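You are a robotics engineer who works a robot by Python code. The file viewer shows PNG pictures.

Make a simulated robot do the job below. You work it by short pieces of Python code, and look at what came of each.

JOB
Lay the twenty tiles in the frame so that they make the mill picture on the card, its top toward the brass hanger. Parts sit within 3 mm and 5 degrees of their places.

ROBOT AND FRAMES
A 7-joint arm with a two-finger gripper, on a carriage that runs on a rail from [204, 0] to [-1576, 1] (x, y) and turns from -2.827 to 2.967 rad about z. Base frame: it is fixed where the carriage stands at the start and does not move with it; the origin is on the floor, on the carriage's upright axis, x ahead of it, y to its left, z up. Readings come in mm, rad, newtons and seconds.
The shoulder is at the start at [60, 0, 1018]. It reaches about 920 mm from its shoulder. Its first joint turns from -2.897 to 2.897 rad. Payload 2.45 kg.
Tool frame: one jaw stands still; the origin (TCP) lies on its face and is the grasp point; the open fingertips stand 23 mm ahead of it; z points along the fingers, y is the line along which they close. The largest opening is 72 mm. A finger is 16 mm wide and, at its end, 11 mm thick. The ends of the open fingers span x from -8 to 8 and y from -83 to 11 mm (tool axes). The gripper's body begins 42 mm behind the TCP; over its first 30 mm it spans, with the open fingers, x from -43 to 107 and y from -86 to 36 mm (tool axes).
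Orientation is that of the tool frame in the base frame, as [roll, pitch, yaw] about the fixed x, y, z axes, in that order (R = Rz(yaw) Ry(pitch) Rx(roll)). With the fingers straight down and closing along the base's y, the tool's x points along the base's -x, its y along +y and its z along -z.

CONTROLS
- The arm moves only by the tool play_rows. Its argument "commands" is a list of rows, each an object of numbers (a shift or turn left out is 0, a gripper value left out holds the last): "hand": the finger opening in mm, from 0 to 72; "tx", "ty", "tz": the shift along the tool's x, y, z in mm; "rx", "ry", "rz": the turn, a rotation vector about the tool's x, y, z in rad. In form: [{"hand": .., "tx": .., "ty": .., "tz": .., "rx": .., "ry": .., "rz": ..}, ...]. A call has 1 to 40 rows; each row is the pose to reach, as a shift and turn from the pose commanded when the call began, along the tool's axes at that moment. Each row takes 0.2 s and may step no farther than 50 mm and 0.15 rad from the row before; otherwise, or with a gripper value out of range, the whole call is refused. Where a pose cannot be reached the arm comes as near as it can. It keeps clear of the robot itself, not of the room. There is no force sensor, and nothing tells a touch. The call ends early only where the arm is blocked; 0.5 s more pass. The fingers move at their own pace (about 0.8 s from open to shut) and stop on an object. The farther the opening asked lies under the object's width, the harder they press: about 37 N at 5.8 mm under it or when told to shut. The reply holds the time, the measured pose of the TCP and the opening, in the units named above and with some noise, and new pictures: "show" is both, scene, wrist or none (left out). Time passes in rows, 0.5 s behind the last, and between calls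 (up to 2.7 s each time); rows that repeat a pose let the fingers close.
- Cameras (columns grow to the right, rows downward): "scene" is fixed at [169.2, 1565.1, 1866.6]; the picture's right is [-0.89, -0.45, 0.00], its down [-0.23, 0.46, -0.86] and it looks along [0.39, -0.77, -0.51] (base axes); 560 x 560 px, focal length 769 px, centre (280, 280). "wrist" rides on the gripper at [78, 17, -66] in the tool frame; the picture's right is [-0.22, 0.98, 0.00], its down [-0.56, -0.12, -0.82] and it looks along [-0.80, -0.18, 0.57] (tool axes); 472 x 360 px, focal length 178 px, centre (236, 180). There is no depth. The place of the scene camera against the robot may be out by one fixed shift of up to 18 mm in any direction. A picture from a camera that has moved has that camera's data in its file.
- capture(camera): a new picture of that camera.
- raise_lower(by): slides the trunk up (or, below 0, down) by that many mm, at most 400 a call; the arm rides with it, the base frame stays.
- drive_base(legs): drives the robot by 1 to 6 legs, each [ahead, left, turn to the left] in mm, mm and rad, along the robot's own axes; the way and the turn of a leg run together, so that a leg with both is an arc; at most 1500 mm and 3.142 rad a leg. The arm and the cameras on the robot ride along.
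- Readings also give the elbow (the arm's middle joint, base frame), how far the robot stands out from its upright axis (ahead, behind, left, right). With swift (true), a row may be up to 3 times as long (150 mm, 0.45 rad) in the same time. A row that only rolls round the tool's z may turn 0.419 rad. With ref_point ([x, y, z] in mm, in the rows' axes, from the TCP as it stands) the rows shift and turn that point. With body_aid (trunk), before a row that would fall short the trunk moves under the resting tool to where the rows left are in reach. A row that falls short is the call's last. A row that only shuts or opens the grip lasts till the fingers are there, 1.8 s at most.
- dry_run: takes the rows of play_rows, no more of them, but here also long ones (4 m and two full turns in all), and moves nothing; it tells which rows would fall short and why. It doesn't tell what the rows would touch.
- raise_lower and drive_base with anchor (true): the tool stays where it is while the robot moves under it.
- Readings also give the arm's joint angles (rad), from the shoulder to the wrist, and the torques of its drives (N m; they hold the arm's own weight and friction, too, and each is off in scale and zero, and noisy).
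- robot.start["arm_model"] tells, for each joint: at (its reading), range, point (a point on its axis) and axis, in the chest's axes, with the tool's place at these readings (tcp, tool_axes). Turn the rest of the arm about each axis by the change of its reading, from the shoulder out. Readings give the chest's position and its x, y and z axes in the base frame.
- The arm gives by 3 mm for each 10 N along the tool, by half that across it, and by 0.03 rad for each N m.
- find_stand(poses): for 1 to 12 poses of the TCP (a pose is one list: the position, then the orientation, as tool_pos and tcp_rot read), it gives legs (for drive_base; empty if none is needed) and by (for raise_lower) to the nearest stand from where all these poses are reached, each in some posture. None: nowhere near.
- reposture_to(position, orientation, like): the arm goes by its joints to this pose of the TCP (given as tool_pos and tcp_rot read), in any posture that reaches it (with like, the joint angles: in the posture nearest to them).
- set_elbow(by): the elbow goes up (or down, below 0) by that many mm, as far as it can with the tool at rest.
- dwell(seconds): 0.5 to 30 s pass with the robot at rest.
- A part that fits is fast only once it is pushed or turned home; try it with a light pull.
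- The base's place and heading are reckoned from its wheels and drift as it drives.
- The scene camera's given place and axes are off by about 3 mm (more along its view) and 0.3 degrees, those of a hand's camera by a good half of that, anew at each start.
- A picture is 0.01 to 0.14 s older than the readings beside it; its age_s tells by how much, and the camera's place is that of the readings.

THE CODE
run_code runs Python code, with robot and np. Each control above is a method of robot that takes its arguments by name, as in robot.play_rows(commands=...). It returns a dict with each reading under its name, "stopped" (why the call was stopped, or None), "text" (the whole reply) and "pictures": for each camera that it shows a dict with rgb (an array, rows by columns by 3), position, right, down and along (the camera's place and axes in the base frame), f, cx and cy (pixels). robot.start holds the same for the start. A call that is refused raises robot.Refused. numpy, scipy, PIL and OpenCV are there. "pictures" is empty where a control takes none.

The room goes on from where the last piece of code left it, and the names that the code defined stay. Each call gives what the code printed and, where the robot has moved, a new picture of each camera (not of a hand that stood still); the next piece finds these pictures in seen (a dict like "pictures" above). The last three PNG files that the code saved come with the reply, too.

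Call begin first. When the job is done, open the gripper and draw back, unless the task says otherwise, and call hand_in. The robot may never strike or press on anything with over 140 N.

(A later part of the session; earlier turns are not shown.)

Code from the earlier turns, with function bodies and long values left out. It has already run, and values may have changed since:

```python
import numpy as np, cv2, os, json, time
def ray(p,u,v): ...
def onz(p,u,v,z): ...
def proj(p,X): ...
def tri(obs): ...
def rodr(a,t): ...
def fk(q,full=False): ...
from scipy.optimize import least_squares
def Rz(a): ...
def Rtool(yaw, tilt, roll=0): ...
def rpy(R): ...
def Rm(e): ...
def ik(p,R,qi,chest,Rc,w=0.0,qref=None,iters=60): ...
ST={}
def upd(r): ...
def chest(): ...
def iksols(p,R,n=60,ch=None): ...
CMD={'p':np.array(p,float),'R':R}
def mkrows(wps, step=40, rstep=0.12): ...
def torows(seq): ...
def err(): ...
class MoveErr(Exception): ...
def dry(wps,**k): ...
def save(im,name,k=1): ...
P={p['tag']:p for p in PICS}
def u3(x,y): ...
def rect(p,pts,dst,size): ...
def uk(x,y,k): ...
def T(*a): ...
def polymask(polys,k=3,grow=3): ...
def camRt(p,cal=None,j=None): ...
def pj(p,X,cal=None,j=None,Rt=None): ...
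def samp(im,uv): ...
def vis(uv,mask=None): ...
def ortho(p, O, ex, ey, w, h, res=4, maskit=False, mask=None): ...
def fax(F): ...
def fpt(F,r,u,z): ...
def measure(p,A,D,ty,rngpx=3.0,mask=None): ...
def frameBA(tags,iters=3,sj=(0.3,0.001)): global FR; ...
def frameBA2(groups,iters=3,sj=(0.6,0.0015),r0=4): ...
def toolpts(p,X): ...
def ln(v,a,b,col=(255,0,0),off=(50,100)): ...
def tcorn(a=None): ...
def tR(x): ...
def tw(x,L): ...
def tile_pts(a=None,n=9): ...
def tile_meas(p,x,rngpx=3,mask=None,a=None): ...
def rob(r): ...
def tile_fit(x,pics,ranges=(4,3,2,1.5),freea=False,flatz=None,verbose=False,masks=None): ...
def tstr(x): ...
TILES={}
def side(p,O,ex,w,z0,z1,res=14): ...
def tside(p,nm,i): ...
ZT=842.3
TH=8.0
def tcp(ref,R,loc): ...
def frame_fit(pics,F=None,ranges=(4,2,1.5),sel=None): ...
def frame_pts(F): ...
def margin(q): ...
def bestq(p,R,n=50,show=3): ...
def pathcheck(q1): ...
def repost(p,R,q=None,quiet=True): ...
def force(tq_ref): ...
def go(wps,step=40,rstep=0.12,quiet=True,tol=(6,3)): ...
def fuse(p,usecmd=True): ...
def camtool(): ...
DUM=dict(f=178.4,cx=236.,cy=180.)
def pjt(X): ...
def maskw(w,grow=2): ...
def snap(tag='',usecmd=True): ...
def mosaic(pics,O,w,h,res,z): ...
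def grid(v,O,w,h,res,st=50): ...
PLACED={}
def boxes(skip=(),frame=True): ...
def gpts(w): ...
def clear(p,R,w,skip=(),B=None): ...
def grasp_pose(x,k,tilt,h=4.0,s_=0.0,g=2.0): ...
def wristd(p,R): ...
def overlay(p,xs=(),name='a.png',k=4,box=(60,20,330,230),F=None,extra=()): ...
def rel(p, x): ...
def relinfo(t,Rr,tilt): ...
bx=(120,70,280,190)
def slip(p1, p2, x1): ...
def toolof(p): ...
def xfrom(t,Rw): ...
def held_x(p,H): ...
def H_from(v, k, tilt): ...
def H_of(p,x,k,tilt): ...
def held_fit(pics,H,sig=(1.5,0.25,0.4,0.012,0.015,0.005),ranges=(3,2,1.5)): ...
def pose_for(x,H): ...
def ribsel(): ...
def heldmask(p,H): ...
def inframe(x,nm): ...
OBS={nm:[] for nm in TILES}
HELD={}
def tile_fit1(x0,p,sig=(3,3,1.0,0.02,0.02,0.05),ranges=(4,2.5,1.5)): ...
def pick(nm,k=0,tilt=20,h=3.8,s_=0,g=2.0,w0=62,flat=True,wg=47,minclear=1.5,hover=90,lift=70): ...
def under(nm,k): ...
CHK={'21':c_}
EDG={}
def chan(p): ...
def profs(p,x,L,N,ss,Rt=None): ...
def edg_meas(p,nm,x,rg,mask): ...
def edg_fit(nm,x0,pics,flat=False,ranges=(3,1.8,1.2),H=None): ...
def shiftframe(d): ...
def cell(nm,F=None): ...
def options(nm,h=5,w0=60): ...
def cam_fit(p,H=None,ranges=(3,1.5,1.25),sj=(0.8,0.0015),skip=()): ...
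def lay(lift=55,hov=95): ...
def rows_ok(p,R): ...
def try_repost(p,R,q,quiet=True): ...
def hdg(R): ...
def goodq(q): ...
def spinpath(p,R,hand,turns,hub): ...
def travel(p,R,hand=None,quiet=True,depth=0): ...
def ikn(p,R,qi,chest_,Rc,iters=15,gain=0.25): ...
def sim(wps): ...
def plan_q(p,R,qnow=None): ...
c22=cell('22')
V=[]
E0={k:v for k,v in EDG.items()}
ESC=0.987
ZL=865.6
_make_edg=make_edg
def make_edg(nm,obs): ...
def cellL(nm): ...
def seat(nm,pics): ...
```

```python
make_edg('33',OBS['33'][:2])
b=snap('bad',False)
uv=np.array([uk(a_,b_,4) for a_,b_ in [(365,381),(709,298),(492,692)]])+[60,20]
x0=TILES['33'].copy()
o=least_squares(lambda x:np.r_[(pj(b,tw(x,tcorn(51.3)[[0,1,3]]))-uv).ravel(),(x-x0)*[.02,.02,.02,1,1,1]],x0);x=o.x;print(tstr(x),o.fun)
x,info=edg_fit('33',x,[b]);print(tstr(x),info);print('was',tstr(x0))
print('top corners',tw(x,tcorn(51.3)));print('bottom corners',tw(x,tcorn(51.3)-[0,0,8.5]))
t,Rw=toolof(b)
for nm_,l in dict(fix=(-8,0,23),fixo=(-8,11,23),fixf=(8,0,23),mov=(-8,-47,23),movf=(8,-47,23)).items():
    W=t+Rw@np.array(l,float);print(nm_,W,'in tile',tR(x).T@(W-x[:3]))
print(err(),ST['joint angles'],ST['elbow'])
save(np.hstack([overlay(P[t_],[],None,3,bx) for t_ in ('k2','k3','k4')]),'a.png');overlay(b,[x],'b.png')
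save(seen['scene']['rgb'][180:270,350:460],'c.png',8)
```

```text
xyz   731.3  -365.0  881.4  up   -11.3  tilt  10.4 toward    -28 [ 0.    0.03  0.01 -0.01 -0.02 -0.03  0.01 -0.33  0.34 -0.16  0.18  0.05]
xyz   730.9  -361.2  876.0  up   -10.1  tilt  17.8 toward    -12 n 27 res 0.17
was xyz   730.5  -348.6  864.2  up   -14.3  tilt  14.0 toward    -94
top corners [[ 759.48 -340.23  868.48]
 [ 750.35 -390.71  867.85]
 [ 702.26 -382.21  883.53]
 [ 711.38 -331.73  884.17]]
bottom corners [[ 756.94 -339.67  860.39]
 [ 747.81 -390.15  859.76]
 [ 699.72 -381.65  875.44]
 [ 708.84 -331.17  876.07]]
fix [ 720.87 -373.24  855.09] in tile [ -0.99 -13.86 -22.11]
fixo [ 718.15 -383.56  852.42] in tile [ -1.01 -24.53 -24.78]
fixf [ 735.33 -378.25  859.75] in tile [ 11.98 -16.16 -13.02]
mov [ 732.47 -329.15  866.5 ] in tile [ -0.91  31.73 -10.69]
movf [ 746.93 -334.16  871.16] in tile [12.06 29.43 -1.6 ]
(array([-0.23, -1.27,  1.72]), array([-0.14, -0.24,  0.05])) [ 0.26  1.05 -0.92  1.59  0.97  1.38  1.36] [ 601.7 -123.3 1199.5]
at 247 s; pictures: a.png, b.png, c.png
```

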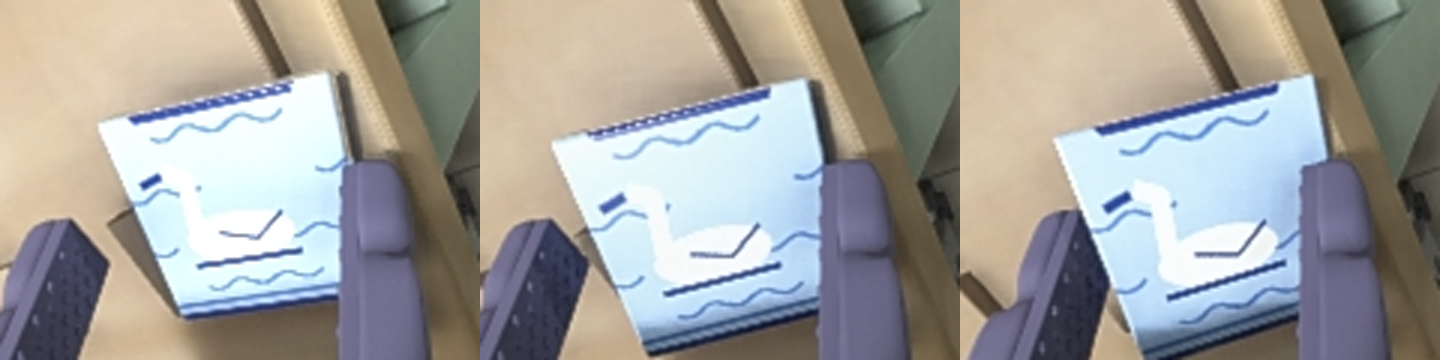

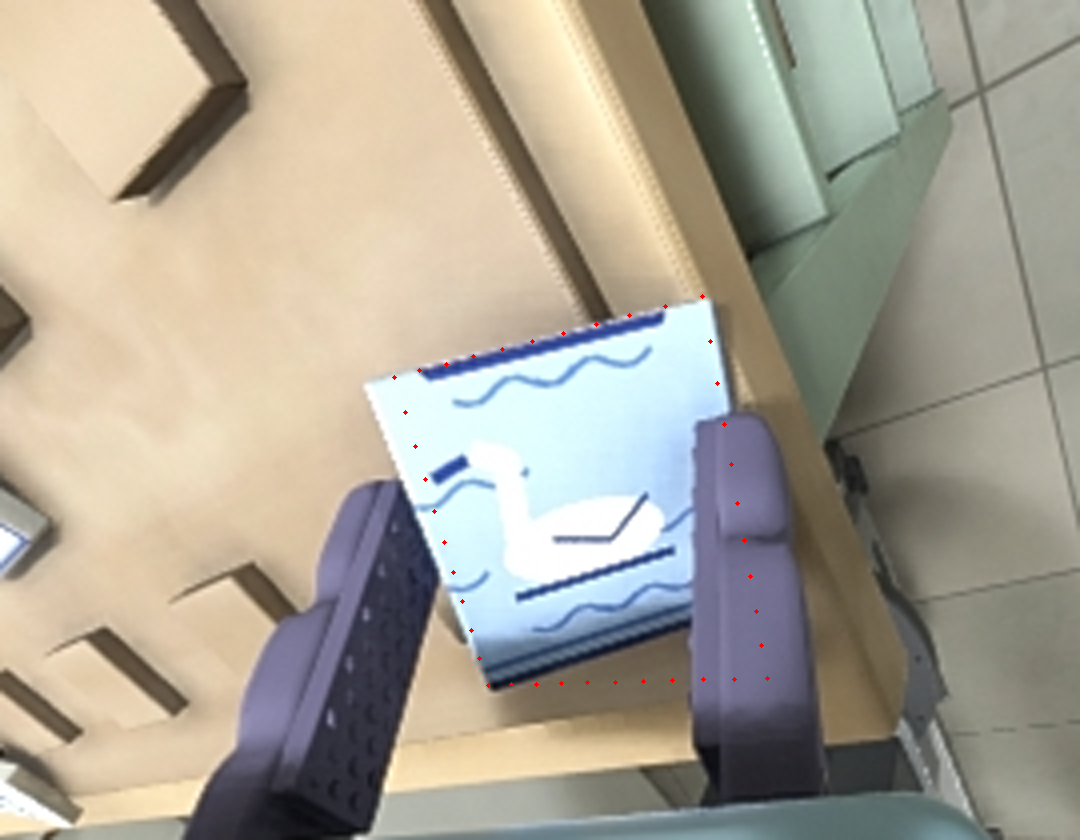

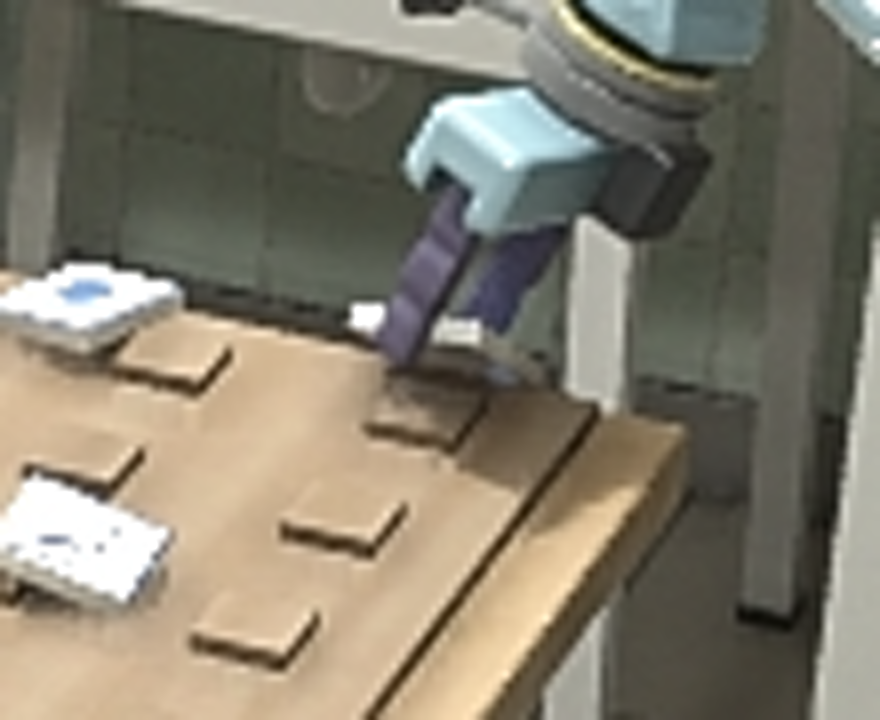

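```python
for tl in (25,35):
    xi=x0.copy();xi[3:5]*=tl/14;xi[2]+=2
    o=least_squares(lambda x:np.r_[(pj(b,tw(x,tcorn(51.3)[[0,1,3]]))-uv).ravel(),(x-xi)*[.02,.02,.02,1,1,1]],xi);x=o.x;print(tstr(x),o.fun[:6])
    x,info=edg_fit('33',x,[b]);print(tstr(x),info)
print('top corners',tw(x,tcorn(51.3)));print('bottom corners',tw(x,tcorn(51.3)-[0,0,8.5]))
for nm_,l in dict(fix=(-8,0,23),fixo=(-8,11,23),fixf=(8,0,23),mov=(-8,-47,23),movf=(8,-47,23),movu=(0,-47,10)).items():
    W=t+Rw@np.array(l,float);print(nm_,W,'in tile',tR(x).T@(W-x[:3]))
overlay(b,[x],'b.png');xbad=x.copy()
xk3,info=edg_fit('33',(x+x0)/2+[0,2,0,0,0,0],[P['k3']],ranges=(5,4,3,2,1.2));print('k3',tstr(xk3),info)
```

```text
xyz   731.2  -365.0  881.3  up   -11.3  tilt  10.4 toward    -29 [ 0.    0.04  0.01 -0.01 -0.03 -0.03]
xyz   730.9  -361.2  876.0  up   -10.1  tilt  17.8 toward    -13 n 27 res 0.18
xyz   729.7  -359.2  867.1  up   -15.9  tilt  41.0 toward    -93 [ 0.12  0.09 -0.01 -0.12 -0.14  0.03]
xyz   729.7  -360.0  868.5  up   -15.3  tilt  38.8 toward    -91 n 50 res 0.07
top corners [[ 761.15 -346.06  880.13]
 [ 747.86 -384.59  848.98]
 [ 698.32 -373.86  856.84]
 [ 711.61 -335.33  887.99]]
bottom corners [[ 761.25 -340.74  873.5 ]
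 [ 747.96 -379.27  842.35]
 [ 698.42 -368.54  850.22]
 [ 711.71 -330.    881.37]]
fix [ 720.87 -373.24  855.09] in tile [ -3.73 -20.41  -2.02]
fixo [ 718.15 -383.56  852.42] in tile [ -3.78 -30.48   2.39]
fixf [ 735.33 -378.25  859.75] in tile [ 10.57 -17.59   4.57]
mov [ 732.47 -329.15  866.5 ] in tile [ -3.5   22.65 -20.87]
movf [ 746.93 -334.16  871.16] in tile [ 10.8   25.46 -14.28]
movu [ 735.16 -333.57  880.86] in tile [-2.18 28.74 -6.94]
k3 xyz   731.5  -353.6  868.7  up   -14.2  tilt  28.9 toward    -91 n 58 res 0.07
at 247 s; pictures: b.png
```

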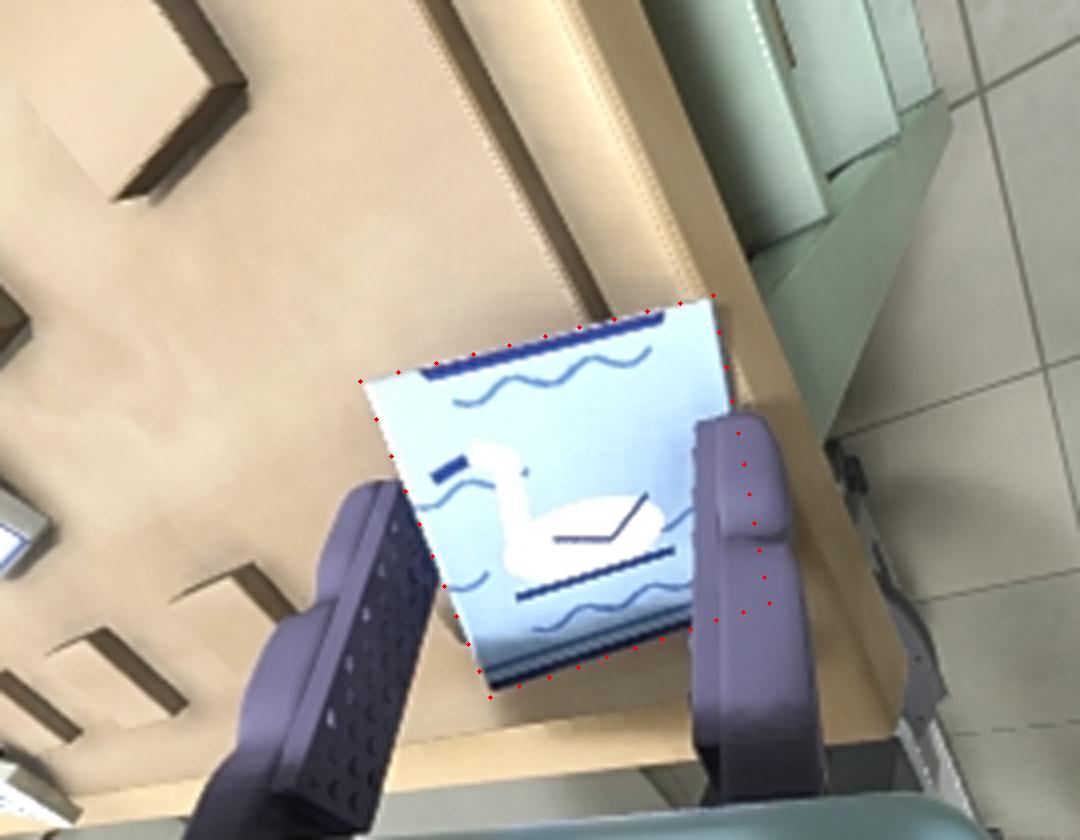

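```python
def track(nm,x,tag='t',ranges=(5,4,3,2,1.2)):
    a=snap(tag,False);x,info=edg_fit(nm,x,[a],ranges=ranges);print(tstr(x),info,'w',ST['width'],'err',err()[0]);return a,x
go([(None,None,51)]);a1,x=track('33',xbad)
go([(None,None,56)]);a2,x=track('33',x)
go([(CMD['p']+[0,1,1.5],None,56,1)]);a3,x=track('33',x)
save(np.hstack([overlay(q,[],None,3,bx) for q in (a1,a2,a3)]),'a.png')
```

```text
xyz   730.0  -359.9  868.5  up   -15.3  tilt  38.3 toward    -91 n 54 res 0.07 w 51.0 err [-0.23 -1.37  1.62]
xyz   730.2  -359.7  869.0  up   -15.2  tilt  38.7 toward    -91 n 54 res 0.07 w 55.6 err [-0.43 -1.17  1.62]
xyz   730.6  -356.5  867.4  up   -15.5  tilt  29.4 toward    -92 n 55 res 0.06 w 56.0 err [-1.23 -0.27  0.82]
at 249 s; pictures: scene, wrist, a.png
```

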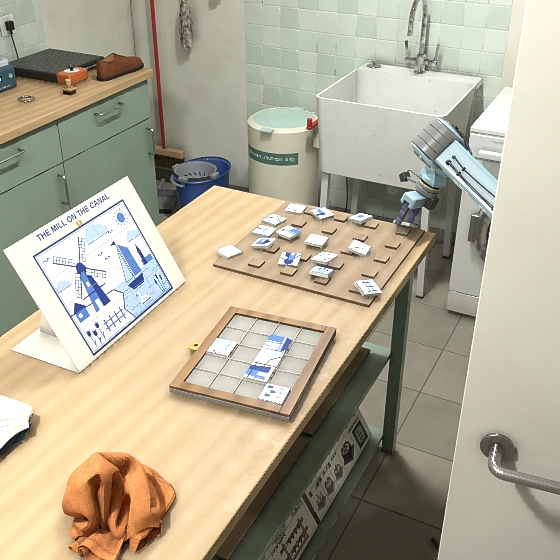

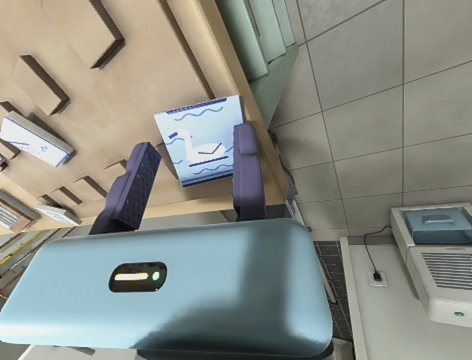

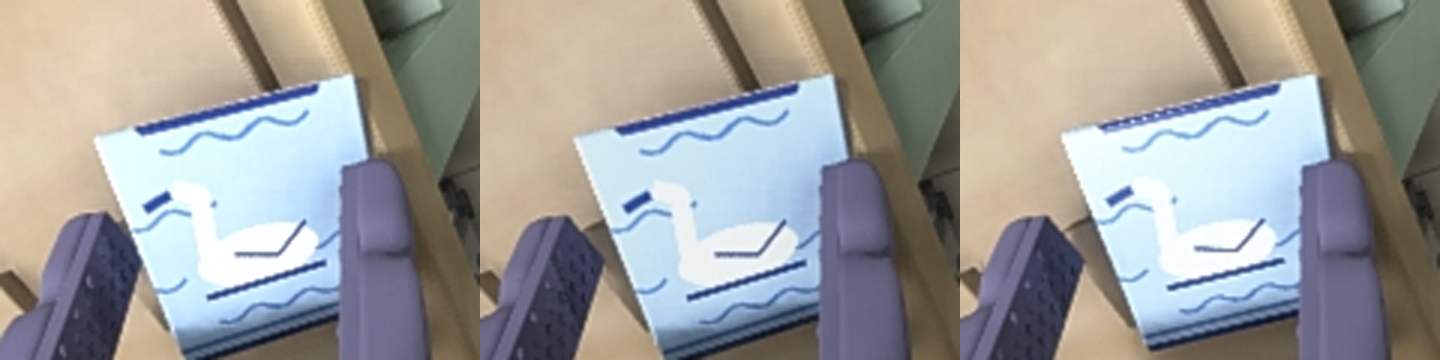

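```python
ims=[]
for d in ([0,1,1.2],[0,1,1.2],[0,0.7,1.5],[0,0,3],[0,-3,18]):
    go([(CMD['p']+d,None,60,1.2 if d[2]<10 else 6)]);a,x=track('33',x);ims.append(overlay(a,[],None,3,bx))
save(np.hstack(ims[-3:]),'a.png')
```

```text
xyz   729.1  -356.1  866.5  up   -15.4  tilt  25.8 toward    -92 n 55 res 0.06 w 60.2 err [-1.33 -0.97 -0.08]
xyz   730.4  -353.3  865.1  up   -15.5  tilt  16.7 toward    -92 n 54 res 0.06 w 60.2 err [-0.23 -0.57  0.92]
xyz   731.0  -351.8  864.9  up   -15.5  tilt  14.6 toward    -92 n 53 res 0.06 w 60.2 err [ 0.07  1.33 -0.98]
xyz   730.8  -352.7  865.5  up   -15.6  tilt  14.8 toward    -92 n 50 res 0.08 w 60.2 err [0.97 1.03 0.42]
xyz   730.6  -353.6  866.6  up   -15.7  tilt  15.1 toward    -93 n 50 res 0.06 w 60.2 err [-0.03 -0.17  0.62]
at 253 s; pictures: scene, wrist, a.png
```

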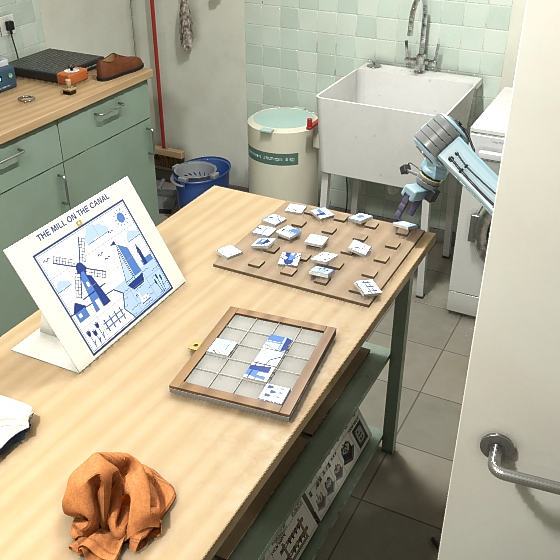

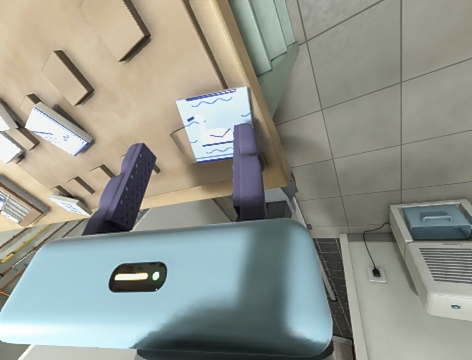

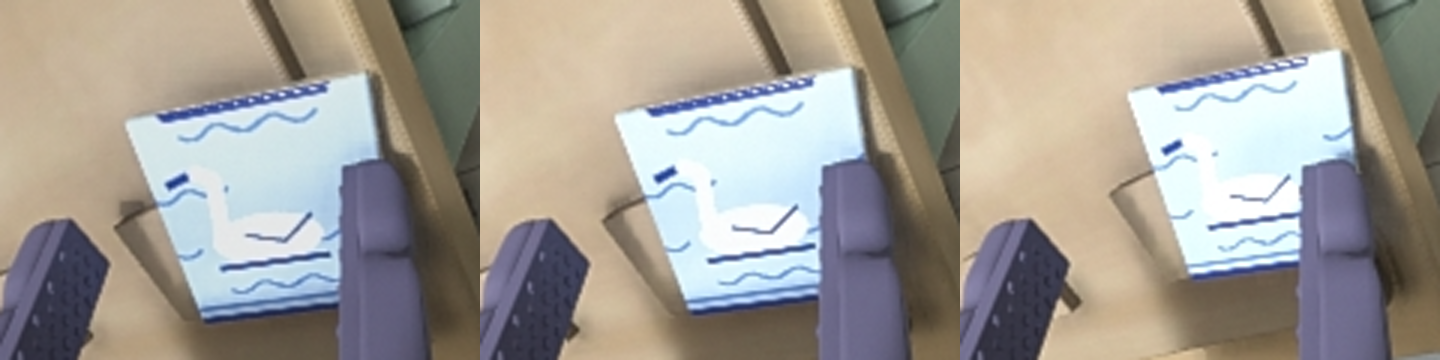

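```python
def pick(nm,k=0,tilt=20,h=3.8,s_=0,g=2.8,w0=62,flat=True,wg=47,minclear=1.5,hover=90,lift=70,gclose=1.0):
    x=TILES[nm].copy();p,R=grasp_pose(x,k,tilt,h,s_,g);cl=clear(p,R,w0,[nm]);n=tR(x)[:,2]
    print('pick',nm,'clear',cl,'wrist %.0f'%wristd(p,R))
    if min(cl[0][0],cl[1][0]-2)<minclear: raise MoveErr('clearance')
    sg=(3,3,0.7,0.003,0.003,0.05) if flat else (3,3,1.2,0.025,0.025,0.05)
    rad=p-[260,0,p[2]];rad/=np.linalg.norm(rad)
    back=-rad*0.35 if wristd(p+n*24+[0,0,hover],R)>712 else np.zeros(3)
    ph=p+n*24+([0,0,1]+back)*(hover-24)
    if np.linalg.norm(CMD['p']-p)>60: travel(ph,R,w0)
    else: go([(ph,R,w0)])
    a0=snap('k0');x0,i0=tile_fit1(x,a0,sg)
    go([(p+n*24,R,w0)]);a=snap('k1');x1,i1=tile_fit1(x,a,sg)
    print(' hover d',x0[:3]-x[:3],i0,x1[:3]-x[:3],np.degrees(x1[3:]-x[3:]),i1)
    if i1['res']>0.5 or i1['n']<18 or np.linalg.norm(x1[:3]-x[:3])>4.5:
        overlay(a,[x1]);raise MoveErr('tile not where expected')
    OBS[nm]+=[(a0,x0),(a,x1)]
    x=x+(x1-x)*[.7,.7,.5,.5,.5,.7];p,R=grasp_pose(x,k,tilt,h,s_,g);n=tR(x)[:,2];sg2=(3,3,1.5,*sg[3:])
    go([(p+n*(h+4),R,w0,10)]);a=snap('k2');x2,i2=tile_fit1(x,a,sg2,(3,2,1.5))
    if i2['n']<16 or i2['res']>0.4: overlay(a,[x2]);raise MoveErr('k2 fit')
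    pn,_=grasp_pose(x2,k,tilt,h,s_,g);cor=np.clip(pn-toolof(a)[0]-(p-CMD['p']),-2,2);cor-=0.2*n*(cor@n)
    go([(p+cor+n*(h+3),R,w0,4),(p+cor,R,w0,3)]);a=snap('k3');x3,i3=tile_fit1(x2,a,sg2,(3,2,1.5));H0=H_of(a,x3,k,tilt)
    print(' at grasp cor',cor,'s,gap,depth',H0['v'][:3],np.degrees(H0['v'][3:]),i3)
    if i3['n']<16 or i3['res']>0.4 or H0['v'][1]<0.2: overlay(a,[x3]);raise MoveErr('k3 fit')
    OBS[nm].append((a,x3));v=H0['v'].copy();dz=np.clip(h-v[2],-1.5,1.5) if abs(h-v[2])>0.6 else 0;dy=max(0,v[1]-gclose)
    if dz or dy>0.5:
        go([(CMD['p']-n*dz-R[:,1]*dy,R,w0,3)]);a_=snap('k3b');x4,i4=tile_fit1(x3,a_,sg2,(3,2,1.5))
        if i4['n']<14 or i4['res']>0.4: overlay(a_,[x4]);raise MoveErr('k3b fit')
        H0=H_of(a_,x4,k,tilt);print(' then',H0['v'][:3],i4)
    go([(None,None,wg)]);b=snap('k4');w1=float(ST['width']);p=CMD['p'].copy()
    if not 49.5<w1<53.5:
        overlay(b,[x3]);raise MoveErr('width %.1f'%w1)
    go([(p+(n+[0,0,1])*6,R,wg,6),(p+[0,0,45]+back*30,R,wg,20)]);c=snap('k5')
    if not 49.5<ST['width']<53.5: raise MoveErr('lost')
    H=held_fit([c],H0,sig=(1.5,0.25,0.4,0.012,0.015,0.005) if flat else (2,0.25,0.8,0.025,0.03,0.005),ranges=(4,2,1.5));sl=slip(b,c,held_x(b,H))
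    print(' held w %.1f'%ST['width'],H['info'],'slip',sl)
    HELD.update(nm=nm,H=H,pic=c,wg=wg);OBS[nm].append((c,held_x(c,H)));del TILES[nm]
    HELD['ims']=[overlay(a,[x3],None,3,bx),overlay(c,[held_x(c,H)],None,3,bx)]
    go([(CMD['p']+[0,0,lift]+back*lift,None,wg)])
    return H
x,info=tile_fit1(x,a,(3,3,2,.03,.03,.05));print(tstr(x),info);x[2]=(x[2]+864.6)/2;TILES['33']=x
pick('33',0,20,h=4.5,flat=False)
save(np.hstack(HELD['ims']),'a.png');print(ST['joint angles'])
```

```text
xyz   730.3  -352.8  865.2  up   -15.5  tilt  15.0 toward    -91 {'n': 26, 'res': 0.07}
pick 33 clear [(9.1, 'pad'), (55.2, 'board')] wrist 574
 hover d [-0.61  0.07 -0.26] {'n': 30, 'res': 0.09} [-0.03 -0.81 -0.88] [ 0.92 -1.61 -0.61] {'n': 27, 'res': 0.19}
 at grasp cor [ 0.28  0.82 -0.76] s,gap,depth [-2.87  2.56  3.37] [-0.7   0.68  0.28] {'n': 27, 'res': 0.08}
 then [-2.51  1.16  5.34] {'n': 27, 'res': 0.07}
 held w 51.0 s -2.71 y 0.01 depth 5.62 rpy [-1.16  0.04  0.13] n 21 res 0.12 slip [ 0.03 -0.02 -0.03  0.96]
[ 0.25  0.89 -0.99  1.5   0.72  1.54  1.51]
at 261 s; pictures: scene, wrist, a.png
```

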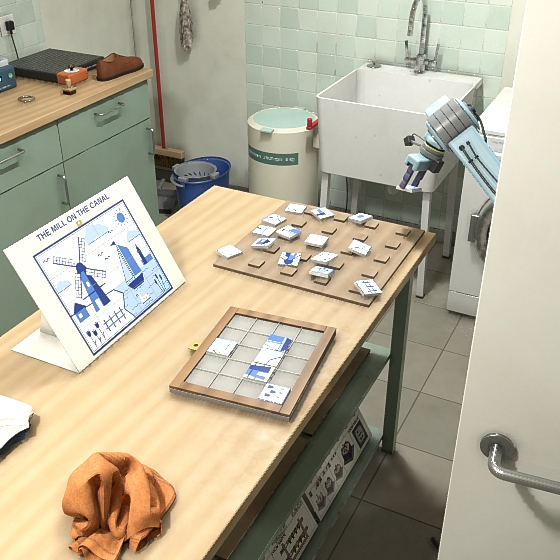

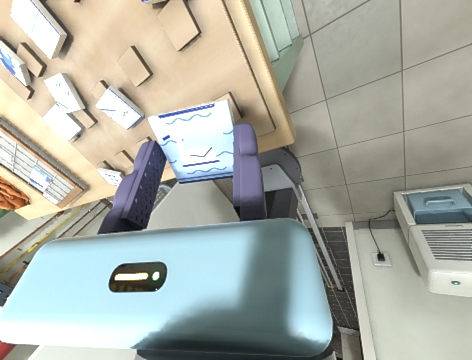

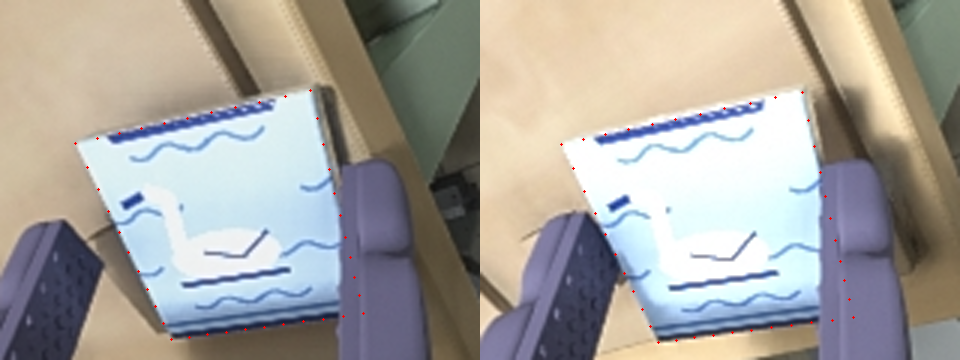

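```python
go([([750,-200,1000],Rtool(0,20),None)],quiet=False)
lay();print(ST['joint angles'])
```

```text
at [ 750.  -199.8  998.2] err [ 0.   0.2 -1.8] [0.03 0.18 0.01] w 51.0 q [-0.33  0.74 -1.14  1.89  0.88  1.11  1.48] ch 1018.0
lay 33 drop 2.8 wrist 506
  j [ 0.79  0.72 -0.6 ] [ 0.05 -0.03  0.03] n 8/21/93 res 0.13 slip [0.11 0.02 0.   0.9 ]
  off [-0.23 -0.68  9.51 -0.08  0.03 -0.04]  n 7/21/82 res 0.16
  off [ 0.13  0.11 10.55 -0.07  0.    0.22]  n 7/22/83 res 0.14
  off [ 0.74  1.34  5.78 -0.08 -0.    0.23]  n 7/19/83 res 0.15
  off [ 0.36  0.35  4.99 -0.05  0.    0.22]  n 7/20/82 res 0.15
  off [-0.91 -0.52  3.56 -0.09  0.    0.21]  n 7/19/81 res 0.16
  off [-0.05  0.54  2.88 -0.03 -0.03  0.18]  n 7/19/82 res 0.15
   j [-0.03  0.03  0.51] [0.03 0.02 0.03] n 8/19/58 res 0.12
 seat 33 free [ 0.46  0.81  0.91  1.95 -0.73  0.1 ] n 67 res 0.23 | flat [0.43 0.23 0.37] n 68 res 0.27
  at release [0.26 0.06 1.5  1.3  0.5  0.06] n 64 res 0.20
[-0.33  0.52  0.39  1.88 -0.86  0.65 -2.23]
at 282 s; pictures: scene, wrist, t33.png
```

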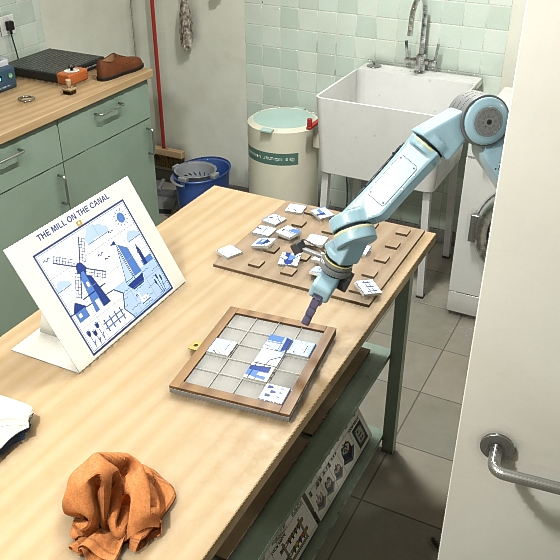

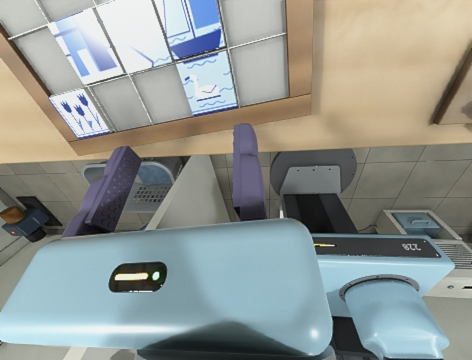

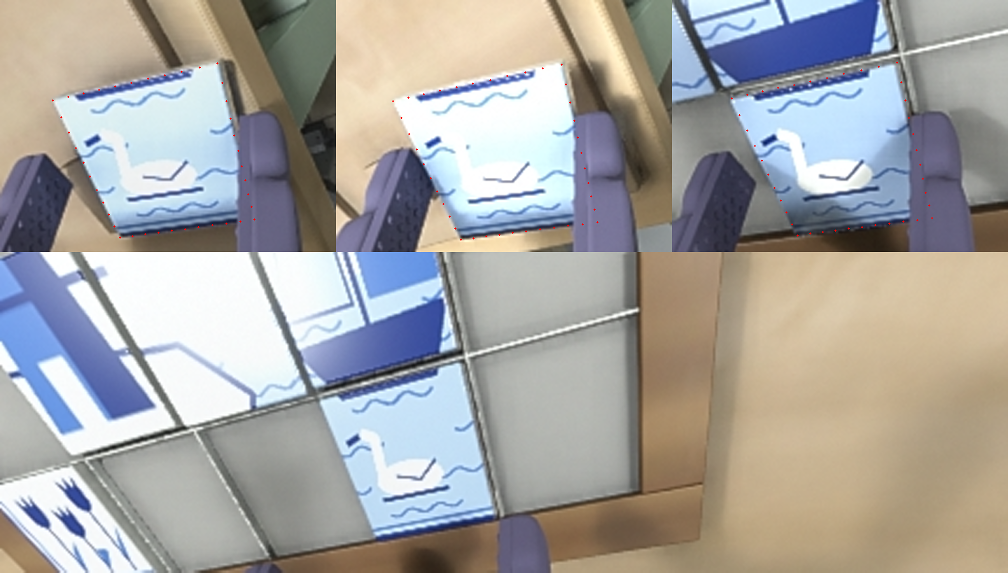

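```python
def stage(xy=(775,150),uph=-10):
    nm,H,wg=HELD['nm'],HELD['H'],HELD['wg'];x=np.r_[xy,ZT+TH,0,0,np.radians(uph)]
    pp,RR=pose_for(x,H);cl=clear(pp,RR,62);print('stage',nm,cl,'wrist %.0f'%wristd(pp,RR))
    if cl[0][0]<0.3 or cl[1][0]<4: raise MoveErr('stage clearance')
    travel(pp+[0,0,110],RR,wg);go([(pp+[0,0,15],RR,wg)]);a=snap('s0');sl=slip(HELD['pic'],a,held_x(HELD['pic'],H))
    if not 49.5<ST['width']<53.5 or (sl is not None and sl[3]>0.6 and np.hypot(*sl[:2])>1.5): print(sl);overlay(a,[held_x(a,H)]);raise MoveErr('slip')
    go([(pp+[0,0,1.2],RR,wg,4),(None,None,wg)]);go([(None,None,60)]);fx=RR[:,1]
    go([(pp+fx*1.5+[0,0,4],RR,60,3),(pp+fx*1.5+[0,0,25],RR,60,12)]);a=snap('s1');x1,info=tile_fit1(x,a,(3,3,0.7,0.003,0.003,0.05));print(' staged',x1[:3]-x[:3],np.degrees(x1[5]-x[5]),info)
    x1[2]=ZT+TH;x1[3:5]=0;TILES[nm]=x1;k=H['k'];tl=H['tilt'];HELD.clear()
    if k!=0: go([(pp+[0,0,110],RR,62)])
    else: go([(pp+[0,0,45],RR,62)])
pick('31',0,20,h=4.5,flat=False);i1=HELD['ims'];stage();pick('31',0,20,h=3.3);lay();save(np.hstack(i1),'a.png')
```

```text
pick 31 clear [(3.3, 'board'), (60.5, 'board')] wrist 421
 hover d [0.61 0.13 1.27] {'n': 31, 'res': 0.08} [1.4  0.3  1.52] [-0.4  -0.73 -0.32] {'n': 28, 'res': 0.05}
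 at grasp cor [ 0.02 -0.61 -0.26] s,gap,depth [-2.74  2.54  5.04] [-0.03 -0.25 -0.06] {'n': 23, 'res': 0.07}
 then [-2.55  2.24  5.04] {'n': 25, 'res': 0.04}
 held w 50.9 s -3.53 y 0.09 depth 5.56 rpy [-0.2  -0.52 -0.02] n 19 res 0.09 slip [-0.   -0.   -0.05  1.  ]
stage 31 [(2.4, 'table'), (31.4, 'frame')] wrist 467
 staged [0.2  1.23 0.19] -0.12839976569650827 {'n': 26, 'res': 0.08}
pick 31 clear [(4.7, 'table'), (32.9, 'frame')] wrist 466
 hover d [ 0.02 -0.19  0.16] {'n': 25, 'res': 0.07} [-0.39 -0.08  0.36] [ 0.02  0.   -0.15] {'n': 25, 'res': 0.07}
 at grasp cor [ 0.31 -0.97 -0.27] s,gap,depth [-2.9   3.05  2.62] [-0.07 -0.14  0.12] {'n': 18, 'res': 0.11}
 then [-2.    3.49  0.12] {'n': 24, 'res': 0.09}
 held w 50.7 s -1.87 y 0.04 depth 0.21 rpy [ 0.2  -0.2   0.22] n 14 res 0.36 slip [-0.01 -0.01  0.03  0.99]
lay 31 drop 0.9 wrist 571
  j [-0.43  0.16 -1.29] [-0.04  0.03 -0.05] n 7/19/198 res 0.16 slip [ 0.01 -0.05  0.01  0.95]
  off [ 0.19  0.13  9.96  0.11  0.05 -0.13] n 5/21/191 res 0.15
  off [ 0.2   0.31  6.24  0.12  0.   -0.16] n 5/20/191 res 0.17
  off [ 0.45  0.3   1.16  0.12  0.02 -0.17] n 4/21/191 res 0.20
   j [-0.12 -0.05 -0.05] [ 0.04 -0.01  0.04] n 0/22/162 res 0.20
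 seat 31 free [ 1.01 -0.18  1.13 -0.54  0.33  0.31] n 66 res 0.07 | flat [ 0.84 -0.55  0.26] n 66 res 0.09
  at release [ 1.1  -0.14  2.73 -0.3   0.07  0.3 ] n 64 res 0.08
at 318 s; pictures: scene, wrist, t31.png, a.png
```

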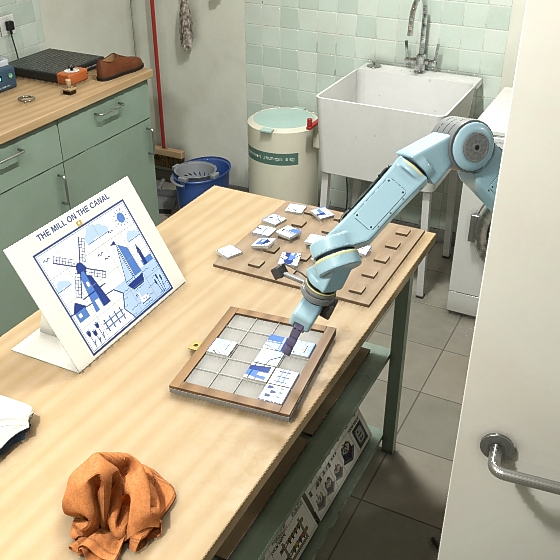

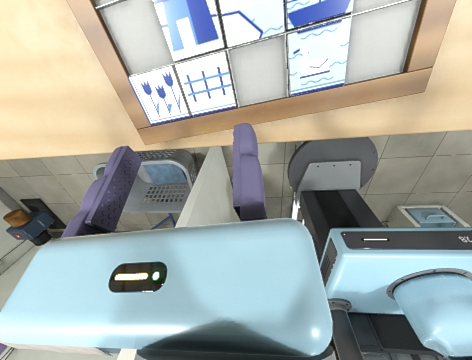

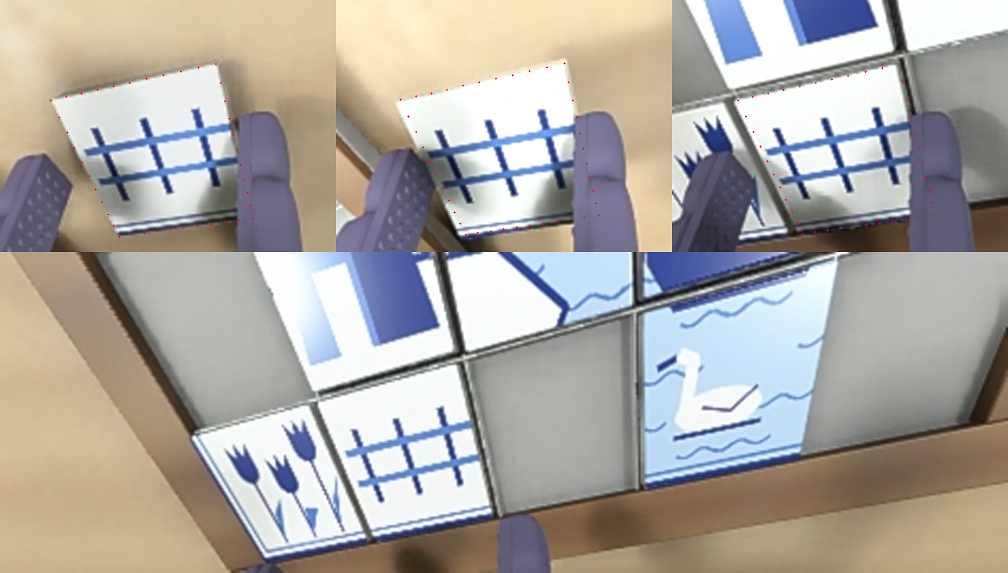

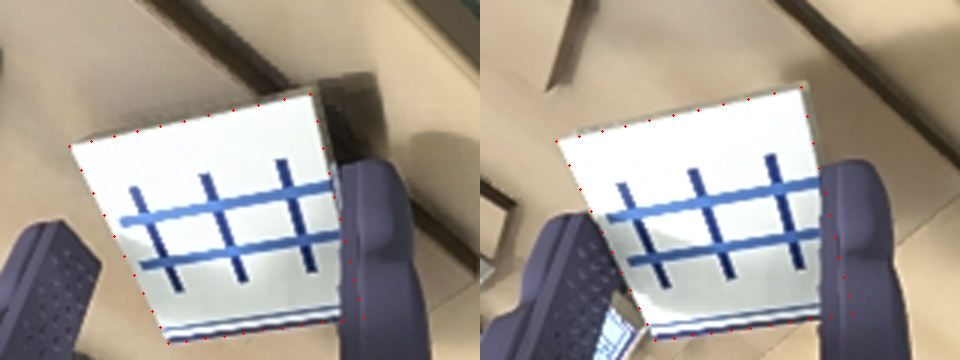

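```python
make_edg('31',OBS['31'][1:3]);c=CHK['31'];print(cam_fit(c,skip=('31','30')));seat('31',[c]);seat('30',[c])
def tile_fit1(x0,p,sig=(3,3,1.0,0.02,0.02,0.05),ranges=(4,2.5,1.5),tm=None):
    x=np.array(x0,float);Rt=camRt(p);L=tile_pts()[0]
    for it,rg in enumerate(ranges if tm is None else (4,)+tuple(ranges)):
        i,m,n=tile_meas(p,x,rg,p['mask']);X=L[i];wt=np.ones(len(i));ne=0
        if tm is not None:
            L2,m2,n2=edg_meas(p,tm,x,max(1.2,rg*0.8),p['mask']);ne=len(L2)
            if ne>=12:
                if it<2: wt*=0.3
                X=np.vstack([X,L2]);m=np.vstack([m,m2]);n=np.vstack([n,n2]);wt=np.r_[wt*0.8,np.full(ne,min(1,np.sqrt(25/ne)))]
        if len(X)<10: return x,dict(n=len(X),res=9)
        def f(y,det=False):
            rr=((pj(p,tw(y,X),Rt=Rt)-m)*n).sum(1)
            return rr if det else np.r_[rob(rr/(0.35*rg))*wt,(y-x0)/sig]
        x=least_squares(f,x,x_scale=sig,max_nfev=20).x
    return x,dict(n=len(X),ne=ne,res=round(float(np.median(abs(f(x,True)))),2))
def held_fit(pics,H,sig=(1.5,0.25,0.4,0.012,0.015,0.005),ranges=(3,2,1.5),tm='tmp'):
    v0=H['v'].copy();v0[1]=-0.1;v0[5]=0;v=v0.copy();k,tilt=H['k'],H['tilt'];Rt=camtool();L=tile_pts()[0];p=pics[0]
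    for rg in ranges:
        x=held_x(p,H_from(v,k,tilt));i,m,n=tile_meas(p,x,rg,p['mask']);X=L[i];wt=np.full(len(i),0.7)
        L2,m2,n2=edg_meas(p,tm,x,max(1.2,rg*0.8),p['mask']);ne=len(L2)
        if ne>=8: X=np.vstack([X,L2]);m=np.vstack([m,m2]);n=np.vstack([n,n2]);wt=np.r_[wt,np.full(ne,min(1,np.sqrt(25/ne))*0.8)]
        def f(v,det=False):
            h=H_from(v,k,tilt);rr=((pj(DUM,X@h['R'].T+h['t'],Rt=Rt)-m)*n).sum(1)
            return rr if det else np.r_[rob(rr/0.5)*wt,(v-v0)/sig]
        v=least_squares(f,v,x_scale=sig,max_nfev=15).x
    rr=f(v,True);h=H_from(v,k,tilt);h['res']=np.median(abs(rr));h['info']='s %.2f y %.2f depth %.2f rpy %s n %d/%d res %.2f'%(*v[:3],np.degrees(v[3:]),len(i),ne,h['res']);return h
def pick(nm,k=0,tilt=20,h=3.8,s_=0,g=2.8,w0=62,flat=True,wg=47,minclear=1.5,hover=90,lift=70,gclose=1.0):
    x=TILES[nm].copy();p,R=grasp_pose(x,k,tilt,h,s_,g);cl=clear(p,R,w0,[nm]);n=tR(x)[:,2]
    print('pick',nm,'clear',cl,'wrist %.0f'%wristd(p,R))
    if min(cl[0][0],cl[1][0]-2)<minclear: raise MoveErr('clearance')
    sg=(3,3,0.6,0.003,0.003,0.05) if flat else (3,3,1.0,0.025,0.025,0.05)
    rad=p-[260,0,p[2]];rad/=np.linalg.norm(rad)
    back=-rad*0.35 if wristd(p+n*24+[0,0,hover],R)>712 else np.zeros(3)
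    ph=p+n*24+([0,0,1]+back)*(hover-24)
    if np.linalg.norm(CMD['p']-p)>70 or np.linalg.norm(CMD['R']-R)>0.3: travel(ph,R,w0)
    else: go([(ph,R,w0)])
    a0=snap('k0');x0,i0=tile_fit1(x,a0,sg)
    go([(p+n*24,R,w0)]);a=snap('k1');x1,i1=tile_fit1(x,a,sg)
    print(' hover d',x0[:3]-x[:3],x1[:3]-x[:3],np.degrees(x1[3:]-x[3:]),i1)
    if i1['res']>0.5 or i1['n']<18 or np.linalg.norm(x1[:3]-x[:3])>4.5:
        overlay(a,[x1]);raise MoveErr('tile not where expected')
    OBS[nm]+=[(a0,x0),(a,x1)];_make_edg('tmp',[(a,x1)],50)
    x=x+(x1-x)*[.7,.7,.5,.5,.5,.7];p,R=grasp_pose(x,k,tilt,h,s_,g);n=tR(x)[:,2];sg2=(3,3,1.0,*sg[3:])
    go([(p+n*(h+4),R,w0,10)]);a=snap('k2');x2,i2=tile_fit1(x,a,sg2,(3,2,1.5),'tmp')
    if i2['n']<20 or i2['res']>0.4 or abs(x2[2]-x[2])>2: overlay(a,[x2]);raise MoveErr('k2 fit')
    pn,_=grasp_pose(x2,k,tilt,h,s_,g);cor=np.clip(pn-toolof(a)[0]-(p-CMD['p']),-2,2);cor-=0.2*n*(cor@n)
    go([(p+cor+n*(h+3),R,w0,4),(p+cor,R,w0,3)]);a=snap('k3');x3,i3=tile_fit1(x2,a,sg2,(3,2,1.5),'tmp');H0=H_of(a,x3,k,tilt)
    print(' at grasp s,gap,depth',H0['v'][:3],np.degrees(H0['v'][3:]),i3)
    if i3['n']<20 or i3['res']>0.4 or H0['v'][1]<0.2 or abs(H0['v'][2]-h)>2: overlay(a,[x3]);raise MoveErr('k3 fit')
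    OBS[nm].append((a,x3));v=H0['v'].copy();dz=np.clip(h-v[2],-1.5,1.5)*0.8 if abs(h-v[2])>0.6 else 0;dy=max(0,v[1]-gclose)
    if dz or dy>0.5:
        go([(CMD['p']-n*dz-R[:,1]*dy,R,w0,3)]);a_=snap('k3b');x4,i4=tile_fit1(x3,a_,sg2,(3,2,1.5),'tmp')
        H0=H_of(a_,x4,k,tilt);print(' then',H0['v'][:3],i4)
        if i4['n']<18 or i4['res']>0.4 or abs(H0['v'][2]-h)>1.8: overlay(a_,[x4]);raise MoveErr('k3b fit')
    go([(None,None,wg)]);b=snap('k4');w1=float(ST['width']);p=CMD['p'].copy()
    if not 49.5<w1<53.5:
        overlay(b,[x3]);raise MoveErr('width %.1f'%w1)
    go([(p+(n+[0,0,1])*6,R,wg,6),(p+[0,0,45]+back*30,R,wg,20)]);c=snap('k5')
    if not 49.5<ST['width']<53.5: raise MoveErr('lost')
    H=held_fit([c],H0,sig=(1.5,0.25,0.4,0.012,0.015,0.005) if flat else (2,0.25,0.8,0.025,0.03,0.005),ranges=(4,2,1.5));sl=slip(b,c,held_x(b,H))
    print(' held w %.1f'%ST['width'],H['info'],'slip',sl)
    HELD.update(nm=nm,H=H,pic=c,wg=wg);OBS[nm].append((c,held_x(c,H)));del TILES[nm]
    HELD['ims']=[overlay(a,[x3],None,3,bx),overlay(c,[held_x(c,H)],None,3,bx)]
    go([(CMD['p']+[0,0,lift]+back*lift,None,wg)])
    if H['res']>0.3 or abs(H['v'][2]-h)>2: save(np.hstack(HELD['ims']),'a.png');raise MoveErr('held fit')
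    return H
ZPT=868.4
def stage(xy=(724,26.5),uph=-22,z=ZPT):
    nm,H,wg=HELD['nm'],HELD['H'],HELD['wg'];x=np.r_[xy,z,0,0,np.radians(uph)]
    pp,RR=pose_for(x,H);cl=clear(pp,RR,62);print('stage',nm,cl,'wrist %.0f'%wristd(pp,RR))
    if cl[0][0]<0.3 or cl[1][0]<4: raise MoveErr('stage clearance')
    travel(pp+[0,0,100],RR,wg);go([(pp+[0,0,15],RR,wg)]);a=snap('s0');sl=slip(HELD['pic'],a,held_x(HELD['pic'],H))
    if not 49.5<ST['width']<53.5 or (sl is not None and sl[3]>0.6 and np.hypot(*sl[:2])>1.5): print(sl);overlay(a,[held_x(a,H)]);raise MoveErr('slip')
    go([(pp+[0,0,1.0],RR,wg,4),(None,None,wg)]);go([(None,None,60)]);fx=RR[:,1]
    go([(pp+fx*2+[0,0,1.5],RR,60,3),(pp+fx*2+[0,0,25],RR,60,8)]);a=snap('s1');x1,info=tile_fit1(x,a,(3,3,0.7,0.003,0.003,0.05));print(' staged',x1[:3]-x[:3],np.degrees(x1[5]-x[5]),info)
    x1[2]=z;x1[3:5]=0;TILES[nm]=x1;k=H['k'];tl=H['tilt'];HELD.clear()
    if k!=0 or tl>30: go([(pp+[0,0,100],RR,62)])
    else: go([(pp+[0,0,45],RR,62)])
pick('34',0,20,h=4.3,flat=False);lay()
```

```text
j [-0.08 -0.   -0.04] [ 0.04 -0.    0.03] n 0/22/102 res 0.20
 seat 31 free [ 1.03 -0.72  0.05  0.7   0.81  0.25] n 71 res 0.07 | flat [ 1.   -0.74  0.31] n 71 res 0.08
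 seat 30 free [0.89 0.14 0.98 0.05 0.62 0.6 ] n 60 res 0.09 | flat [ 0.76 -0.59  0.06] n 60 res 0.12
pick 34 clear [(7.0, 'pad'), (62.2, 'pad')] wrist 542
 hover d [-0.28  0.36  0.08] [ 0.54 -0.78  0.54] [-1.29 -1.64 -1.02] {'n': 28, 'ne': 0, 'res': 0.12}
 at grasp s,gap,depth [-3.97  2.77  4.04] [ 0.52 -0.92 -0.4 ] {'n': 75, 'ne': 48, 'res': 0.08}
 then [-3.26  0.76  4.1 ] {'n': 71, 'ne': 44, 'res': 0.06}
 held w 50.8 s -3.71 y -0.44 depth 3.72 rpy [ 0.95 -0.12 -0.05] n 17/44 res 0.14 slip [-0.05 -0.1  -0.04  0.98]
lay 34 drop 4.4 wrist 485
  j [-0.3   0.52 -0.33] [ 0.01 -0.01  0.01] n 5/17/85 res 0.14 slip [ 0.02 -0.   -0.06  0.97]
  off [ 0.12 -1.19 10.36  0.01 -0.09 -0.08]  n 0/20/77 res 0.12
  off [-0.2   0.   10.09 -0.02 -0.14 -0.11]  n 3/19/79 res 0.17
  off [ 0.05  1.01  5.85 -0.03 -0.13 -0.15]  n 0/17/81 res 0.13
  off [ 0.07  0.72  4.6   0.07 -0.11 -0.15]  n 0/17/81 res 0.13
   j [ 0.18  0.25 -0.29] [ 0.   -0.02  0.01] n 0/18/103 res 0.22
 seat 34 free [ 0.5   1.54  0.79  4.27 -1.71 -0.71] n 72 res 0.03 | flat [ 0.52  1.34 -0.46] n 72 res 0.24
  at release [ 0.94  1.37  2.7   2.17 -1.28 -0.69] n 65 res 0.04
Traceback (most recent call last):
  File "code62", line 81, in <module>
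    pick('34',0,20,h=4.3,flat=False);lay()
                                     ~~~^^
  File "code46", line 43, in lay
    if not ok: raise MoveErr('seating doubtful')
               ^^^^^^^^^^^^^^^^^^^^^^^^^^^^^^^^^
MoveErr: seating doubtful
at 337 s; pictures: scene, wrist, t34.png
```

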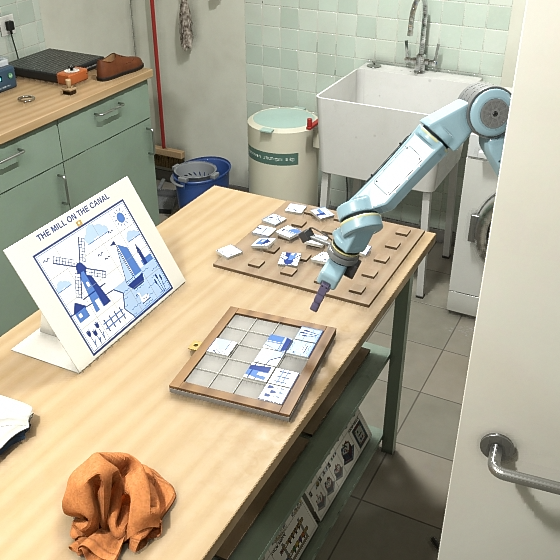

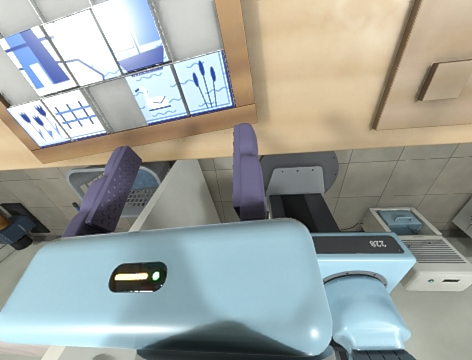

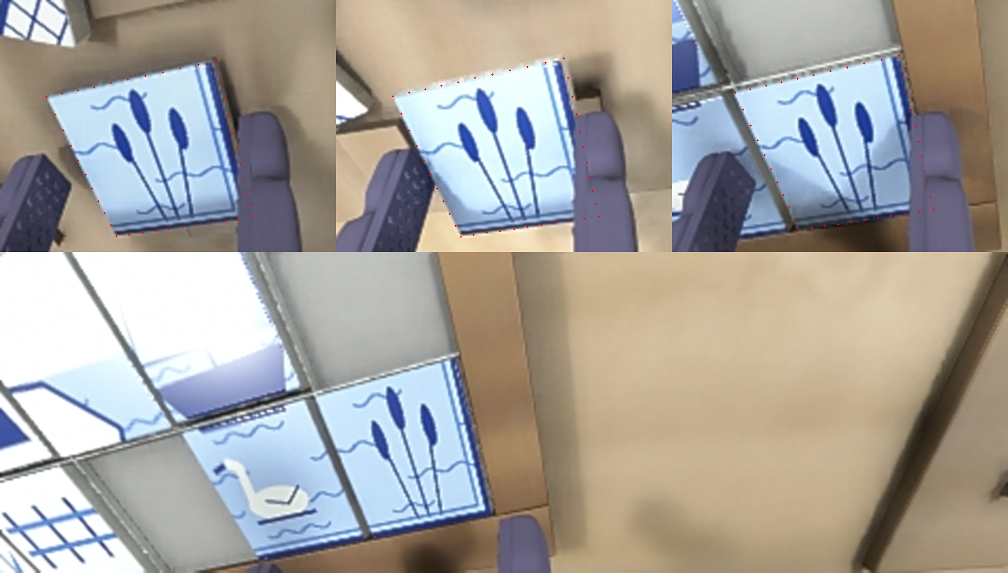

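```python
def views(c,specs,skip=()):
    V=[]
    for hd_,tl,d,z in specs:
        R=Rtool(hd_,tl);hv=np.array([np.cos(np.radians(hd_)),np.sin(np.radians(hd_)),0]);p=tcp(np.array([c[0],c[1],z])+hv*d,R,(0,-36,23))
        if CMD['p'][2]<960: go([(CMD['p']+[0,0,70],None,72)])
        travel(p+[0,0,max(20,975-p[2])],R,72);go([(p,R,72)]);a=snap('v');print(cam_fit(a,skip=skip));V.append(a)
    go([(CMD['p']+[0,0,max(5,985-CMD['p'][2])],None,72)])
    return V
V=views(cell('34'),[(6.5,10,5,885),(-83.5,5,5,885),(-173.5,5,0,885)],skip=('34','33'))
for nm in ['34','33','31','23']: seat(nm,V+[CHK['34']])
save(np.vstack([overlay(a,[],None,4,(60,40,400,165)) for a in V]),'a.png')
```

```text
j [-0.19  0.94 -0.68] [-0.02 -0.02 -0.02] n 0/15/71 res 0.10
j [-0.24  0.73  0.7 ] [-0.06 -0.02  0.07] n 16/18/0 res 0.12
j [0.13 0.79 1.95] [-0.1   0.05  0.07] n 33/34/45 res 0.11
 seat 34 free [ 0.43  1.17  0.17  1.34 -0.61 -0.5 ] n 254 res 0.22 | flat [ 0.48  1.13 -0.45] n 253 res 0.24
 seat 33 free [ 0.48 -0.36 -0.13  0.13 -0.16  0.2 ] n 188 res 0.23 | flat [ 0.46 -0.35  0.2 ] n 190 res 0.23
 seat 31 free [ 0.79 -0.6  -0.05  0.17  0.17  0.35] n 160 res 0.13 | flat [ 0.78 -0.53  0.3 ] n 160 res 0.13
 seat 23 free [ 0.67 -0.07  0.01  0.04 -0.32 -0.4 ] n 195 res 0.09 | flat [ 0.68 -0.11 -0.3 ] n 195 res 0.10
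at 349 s; pictures: scene, wrist, a.png
```

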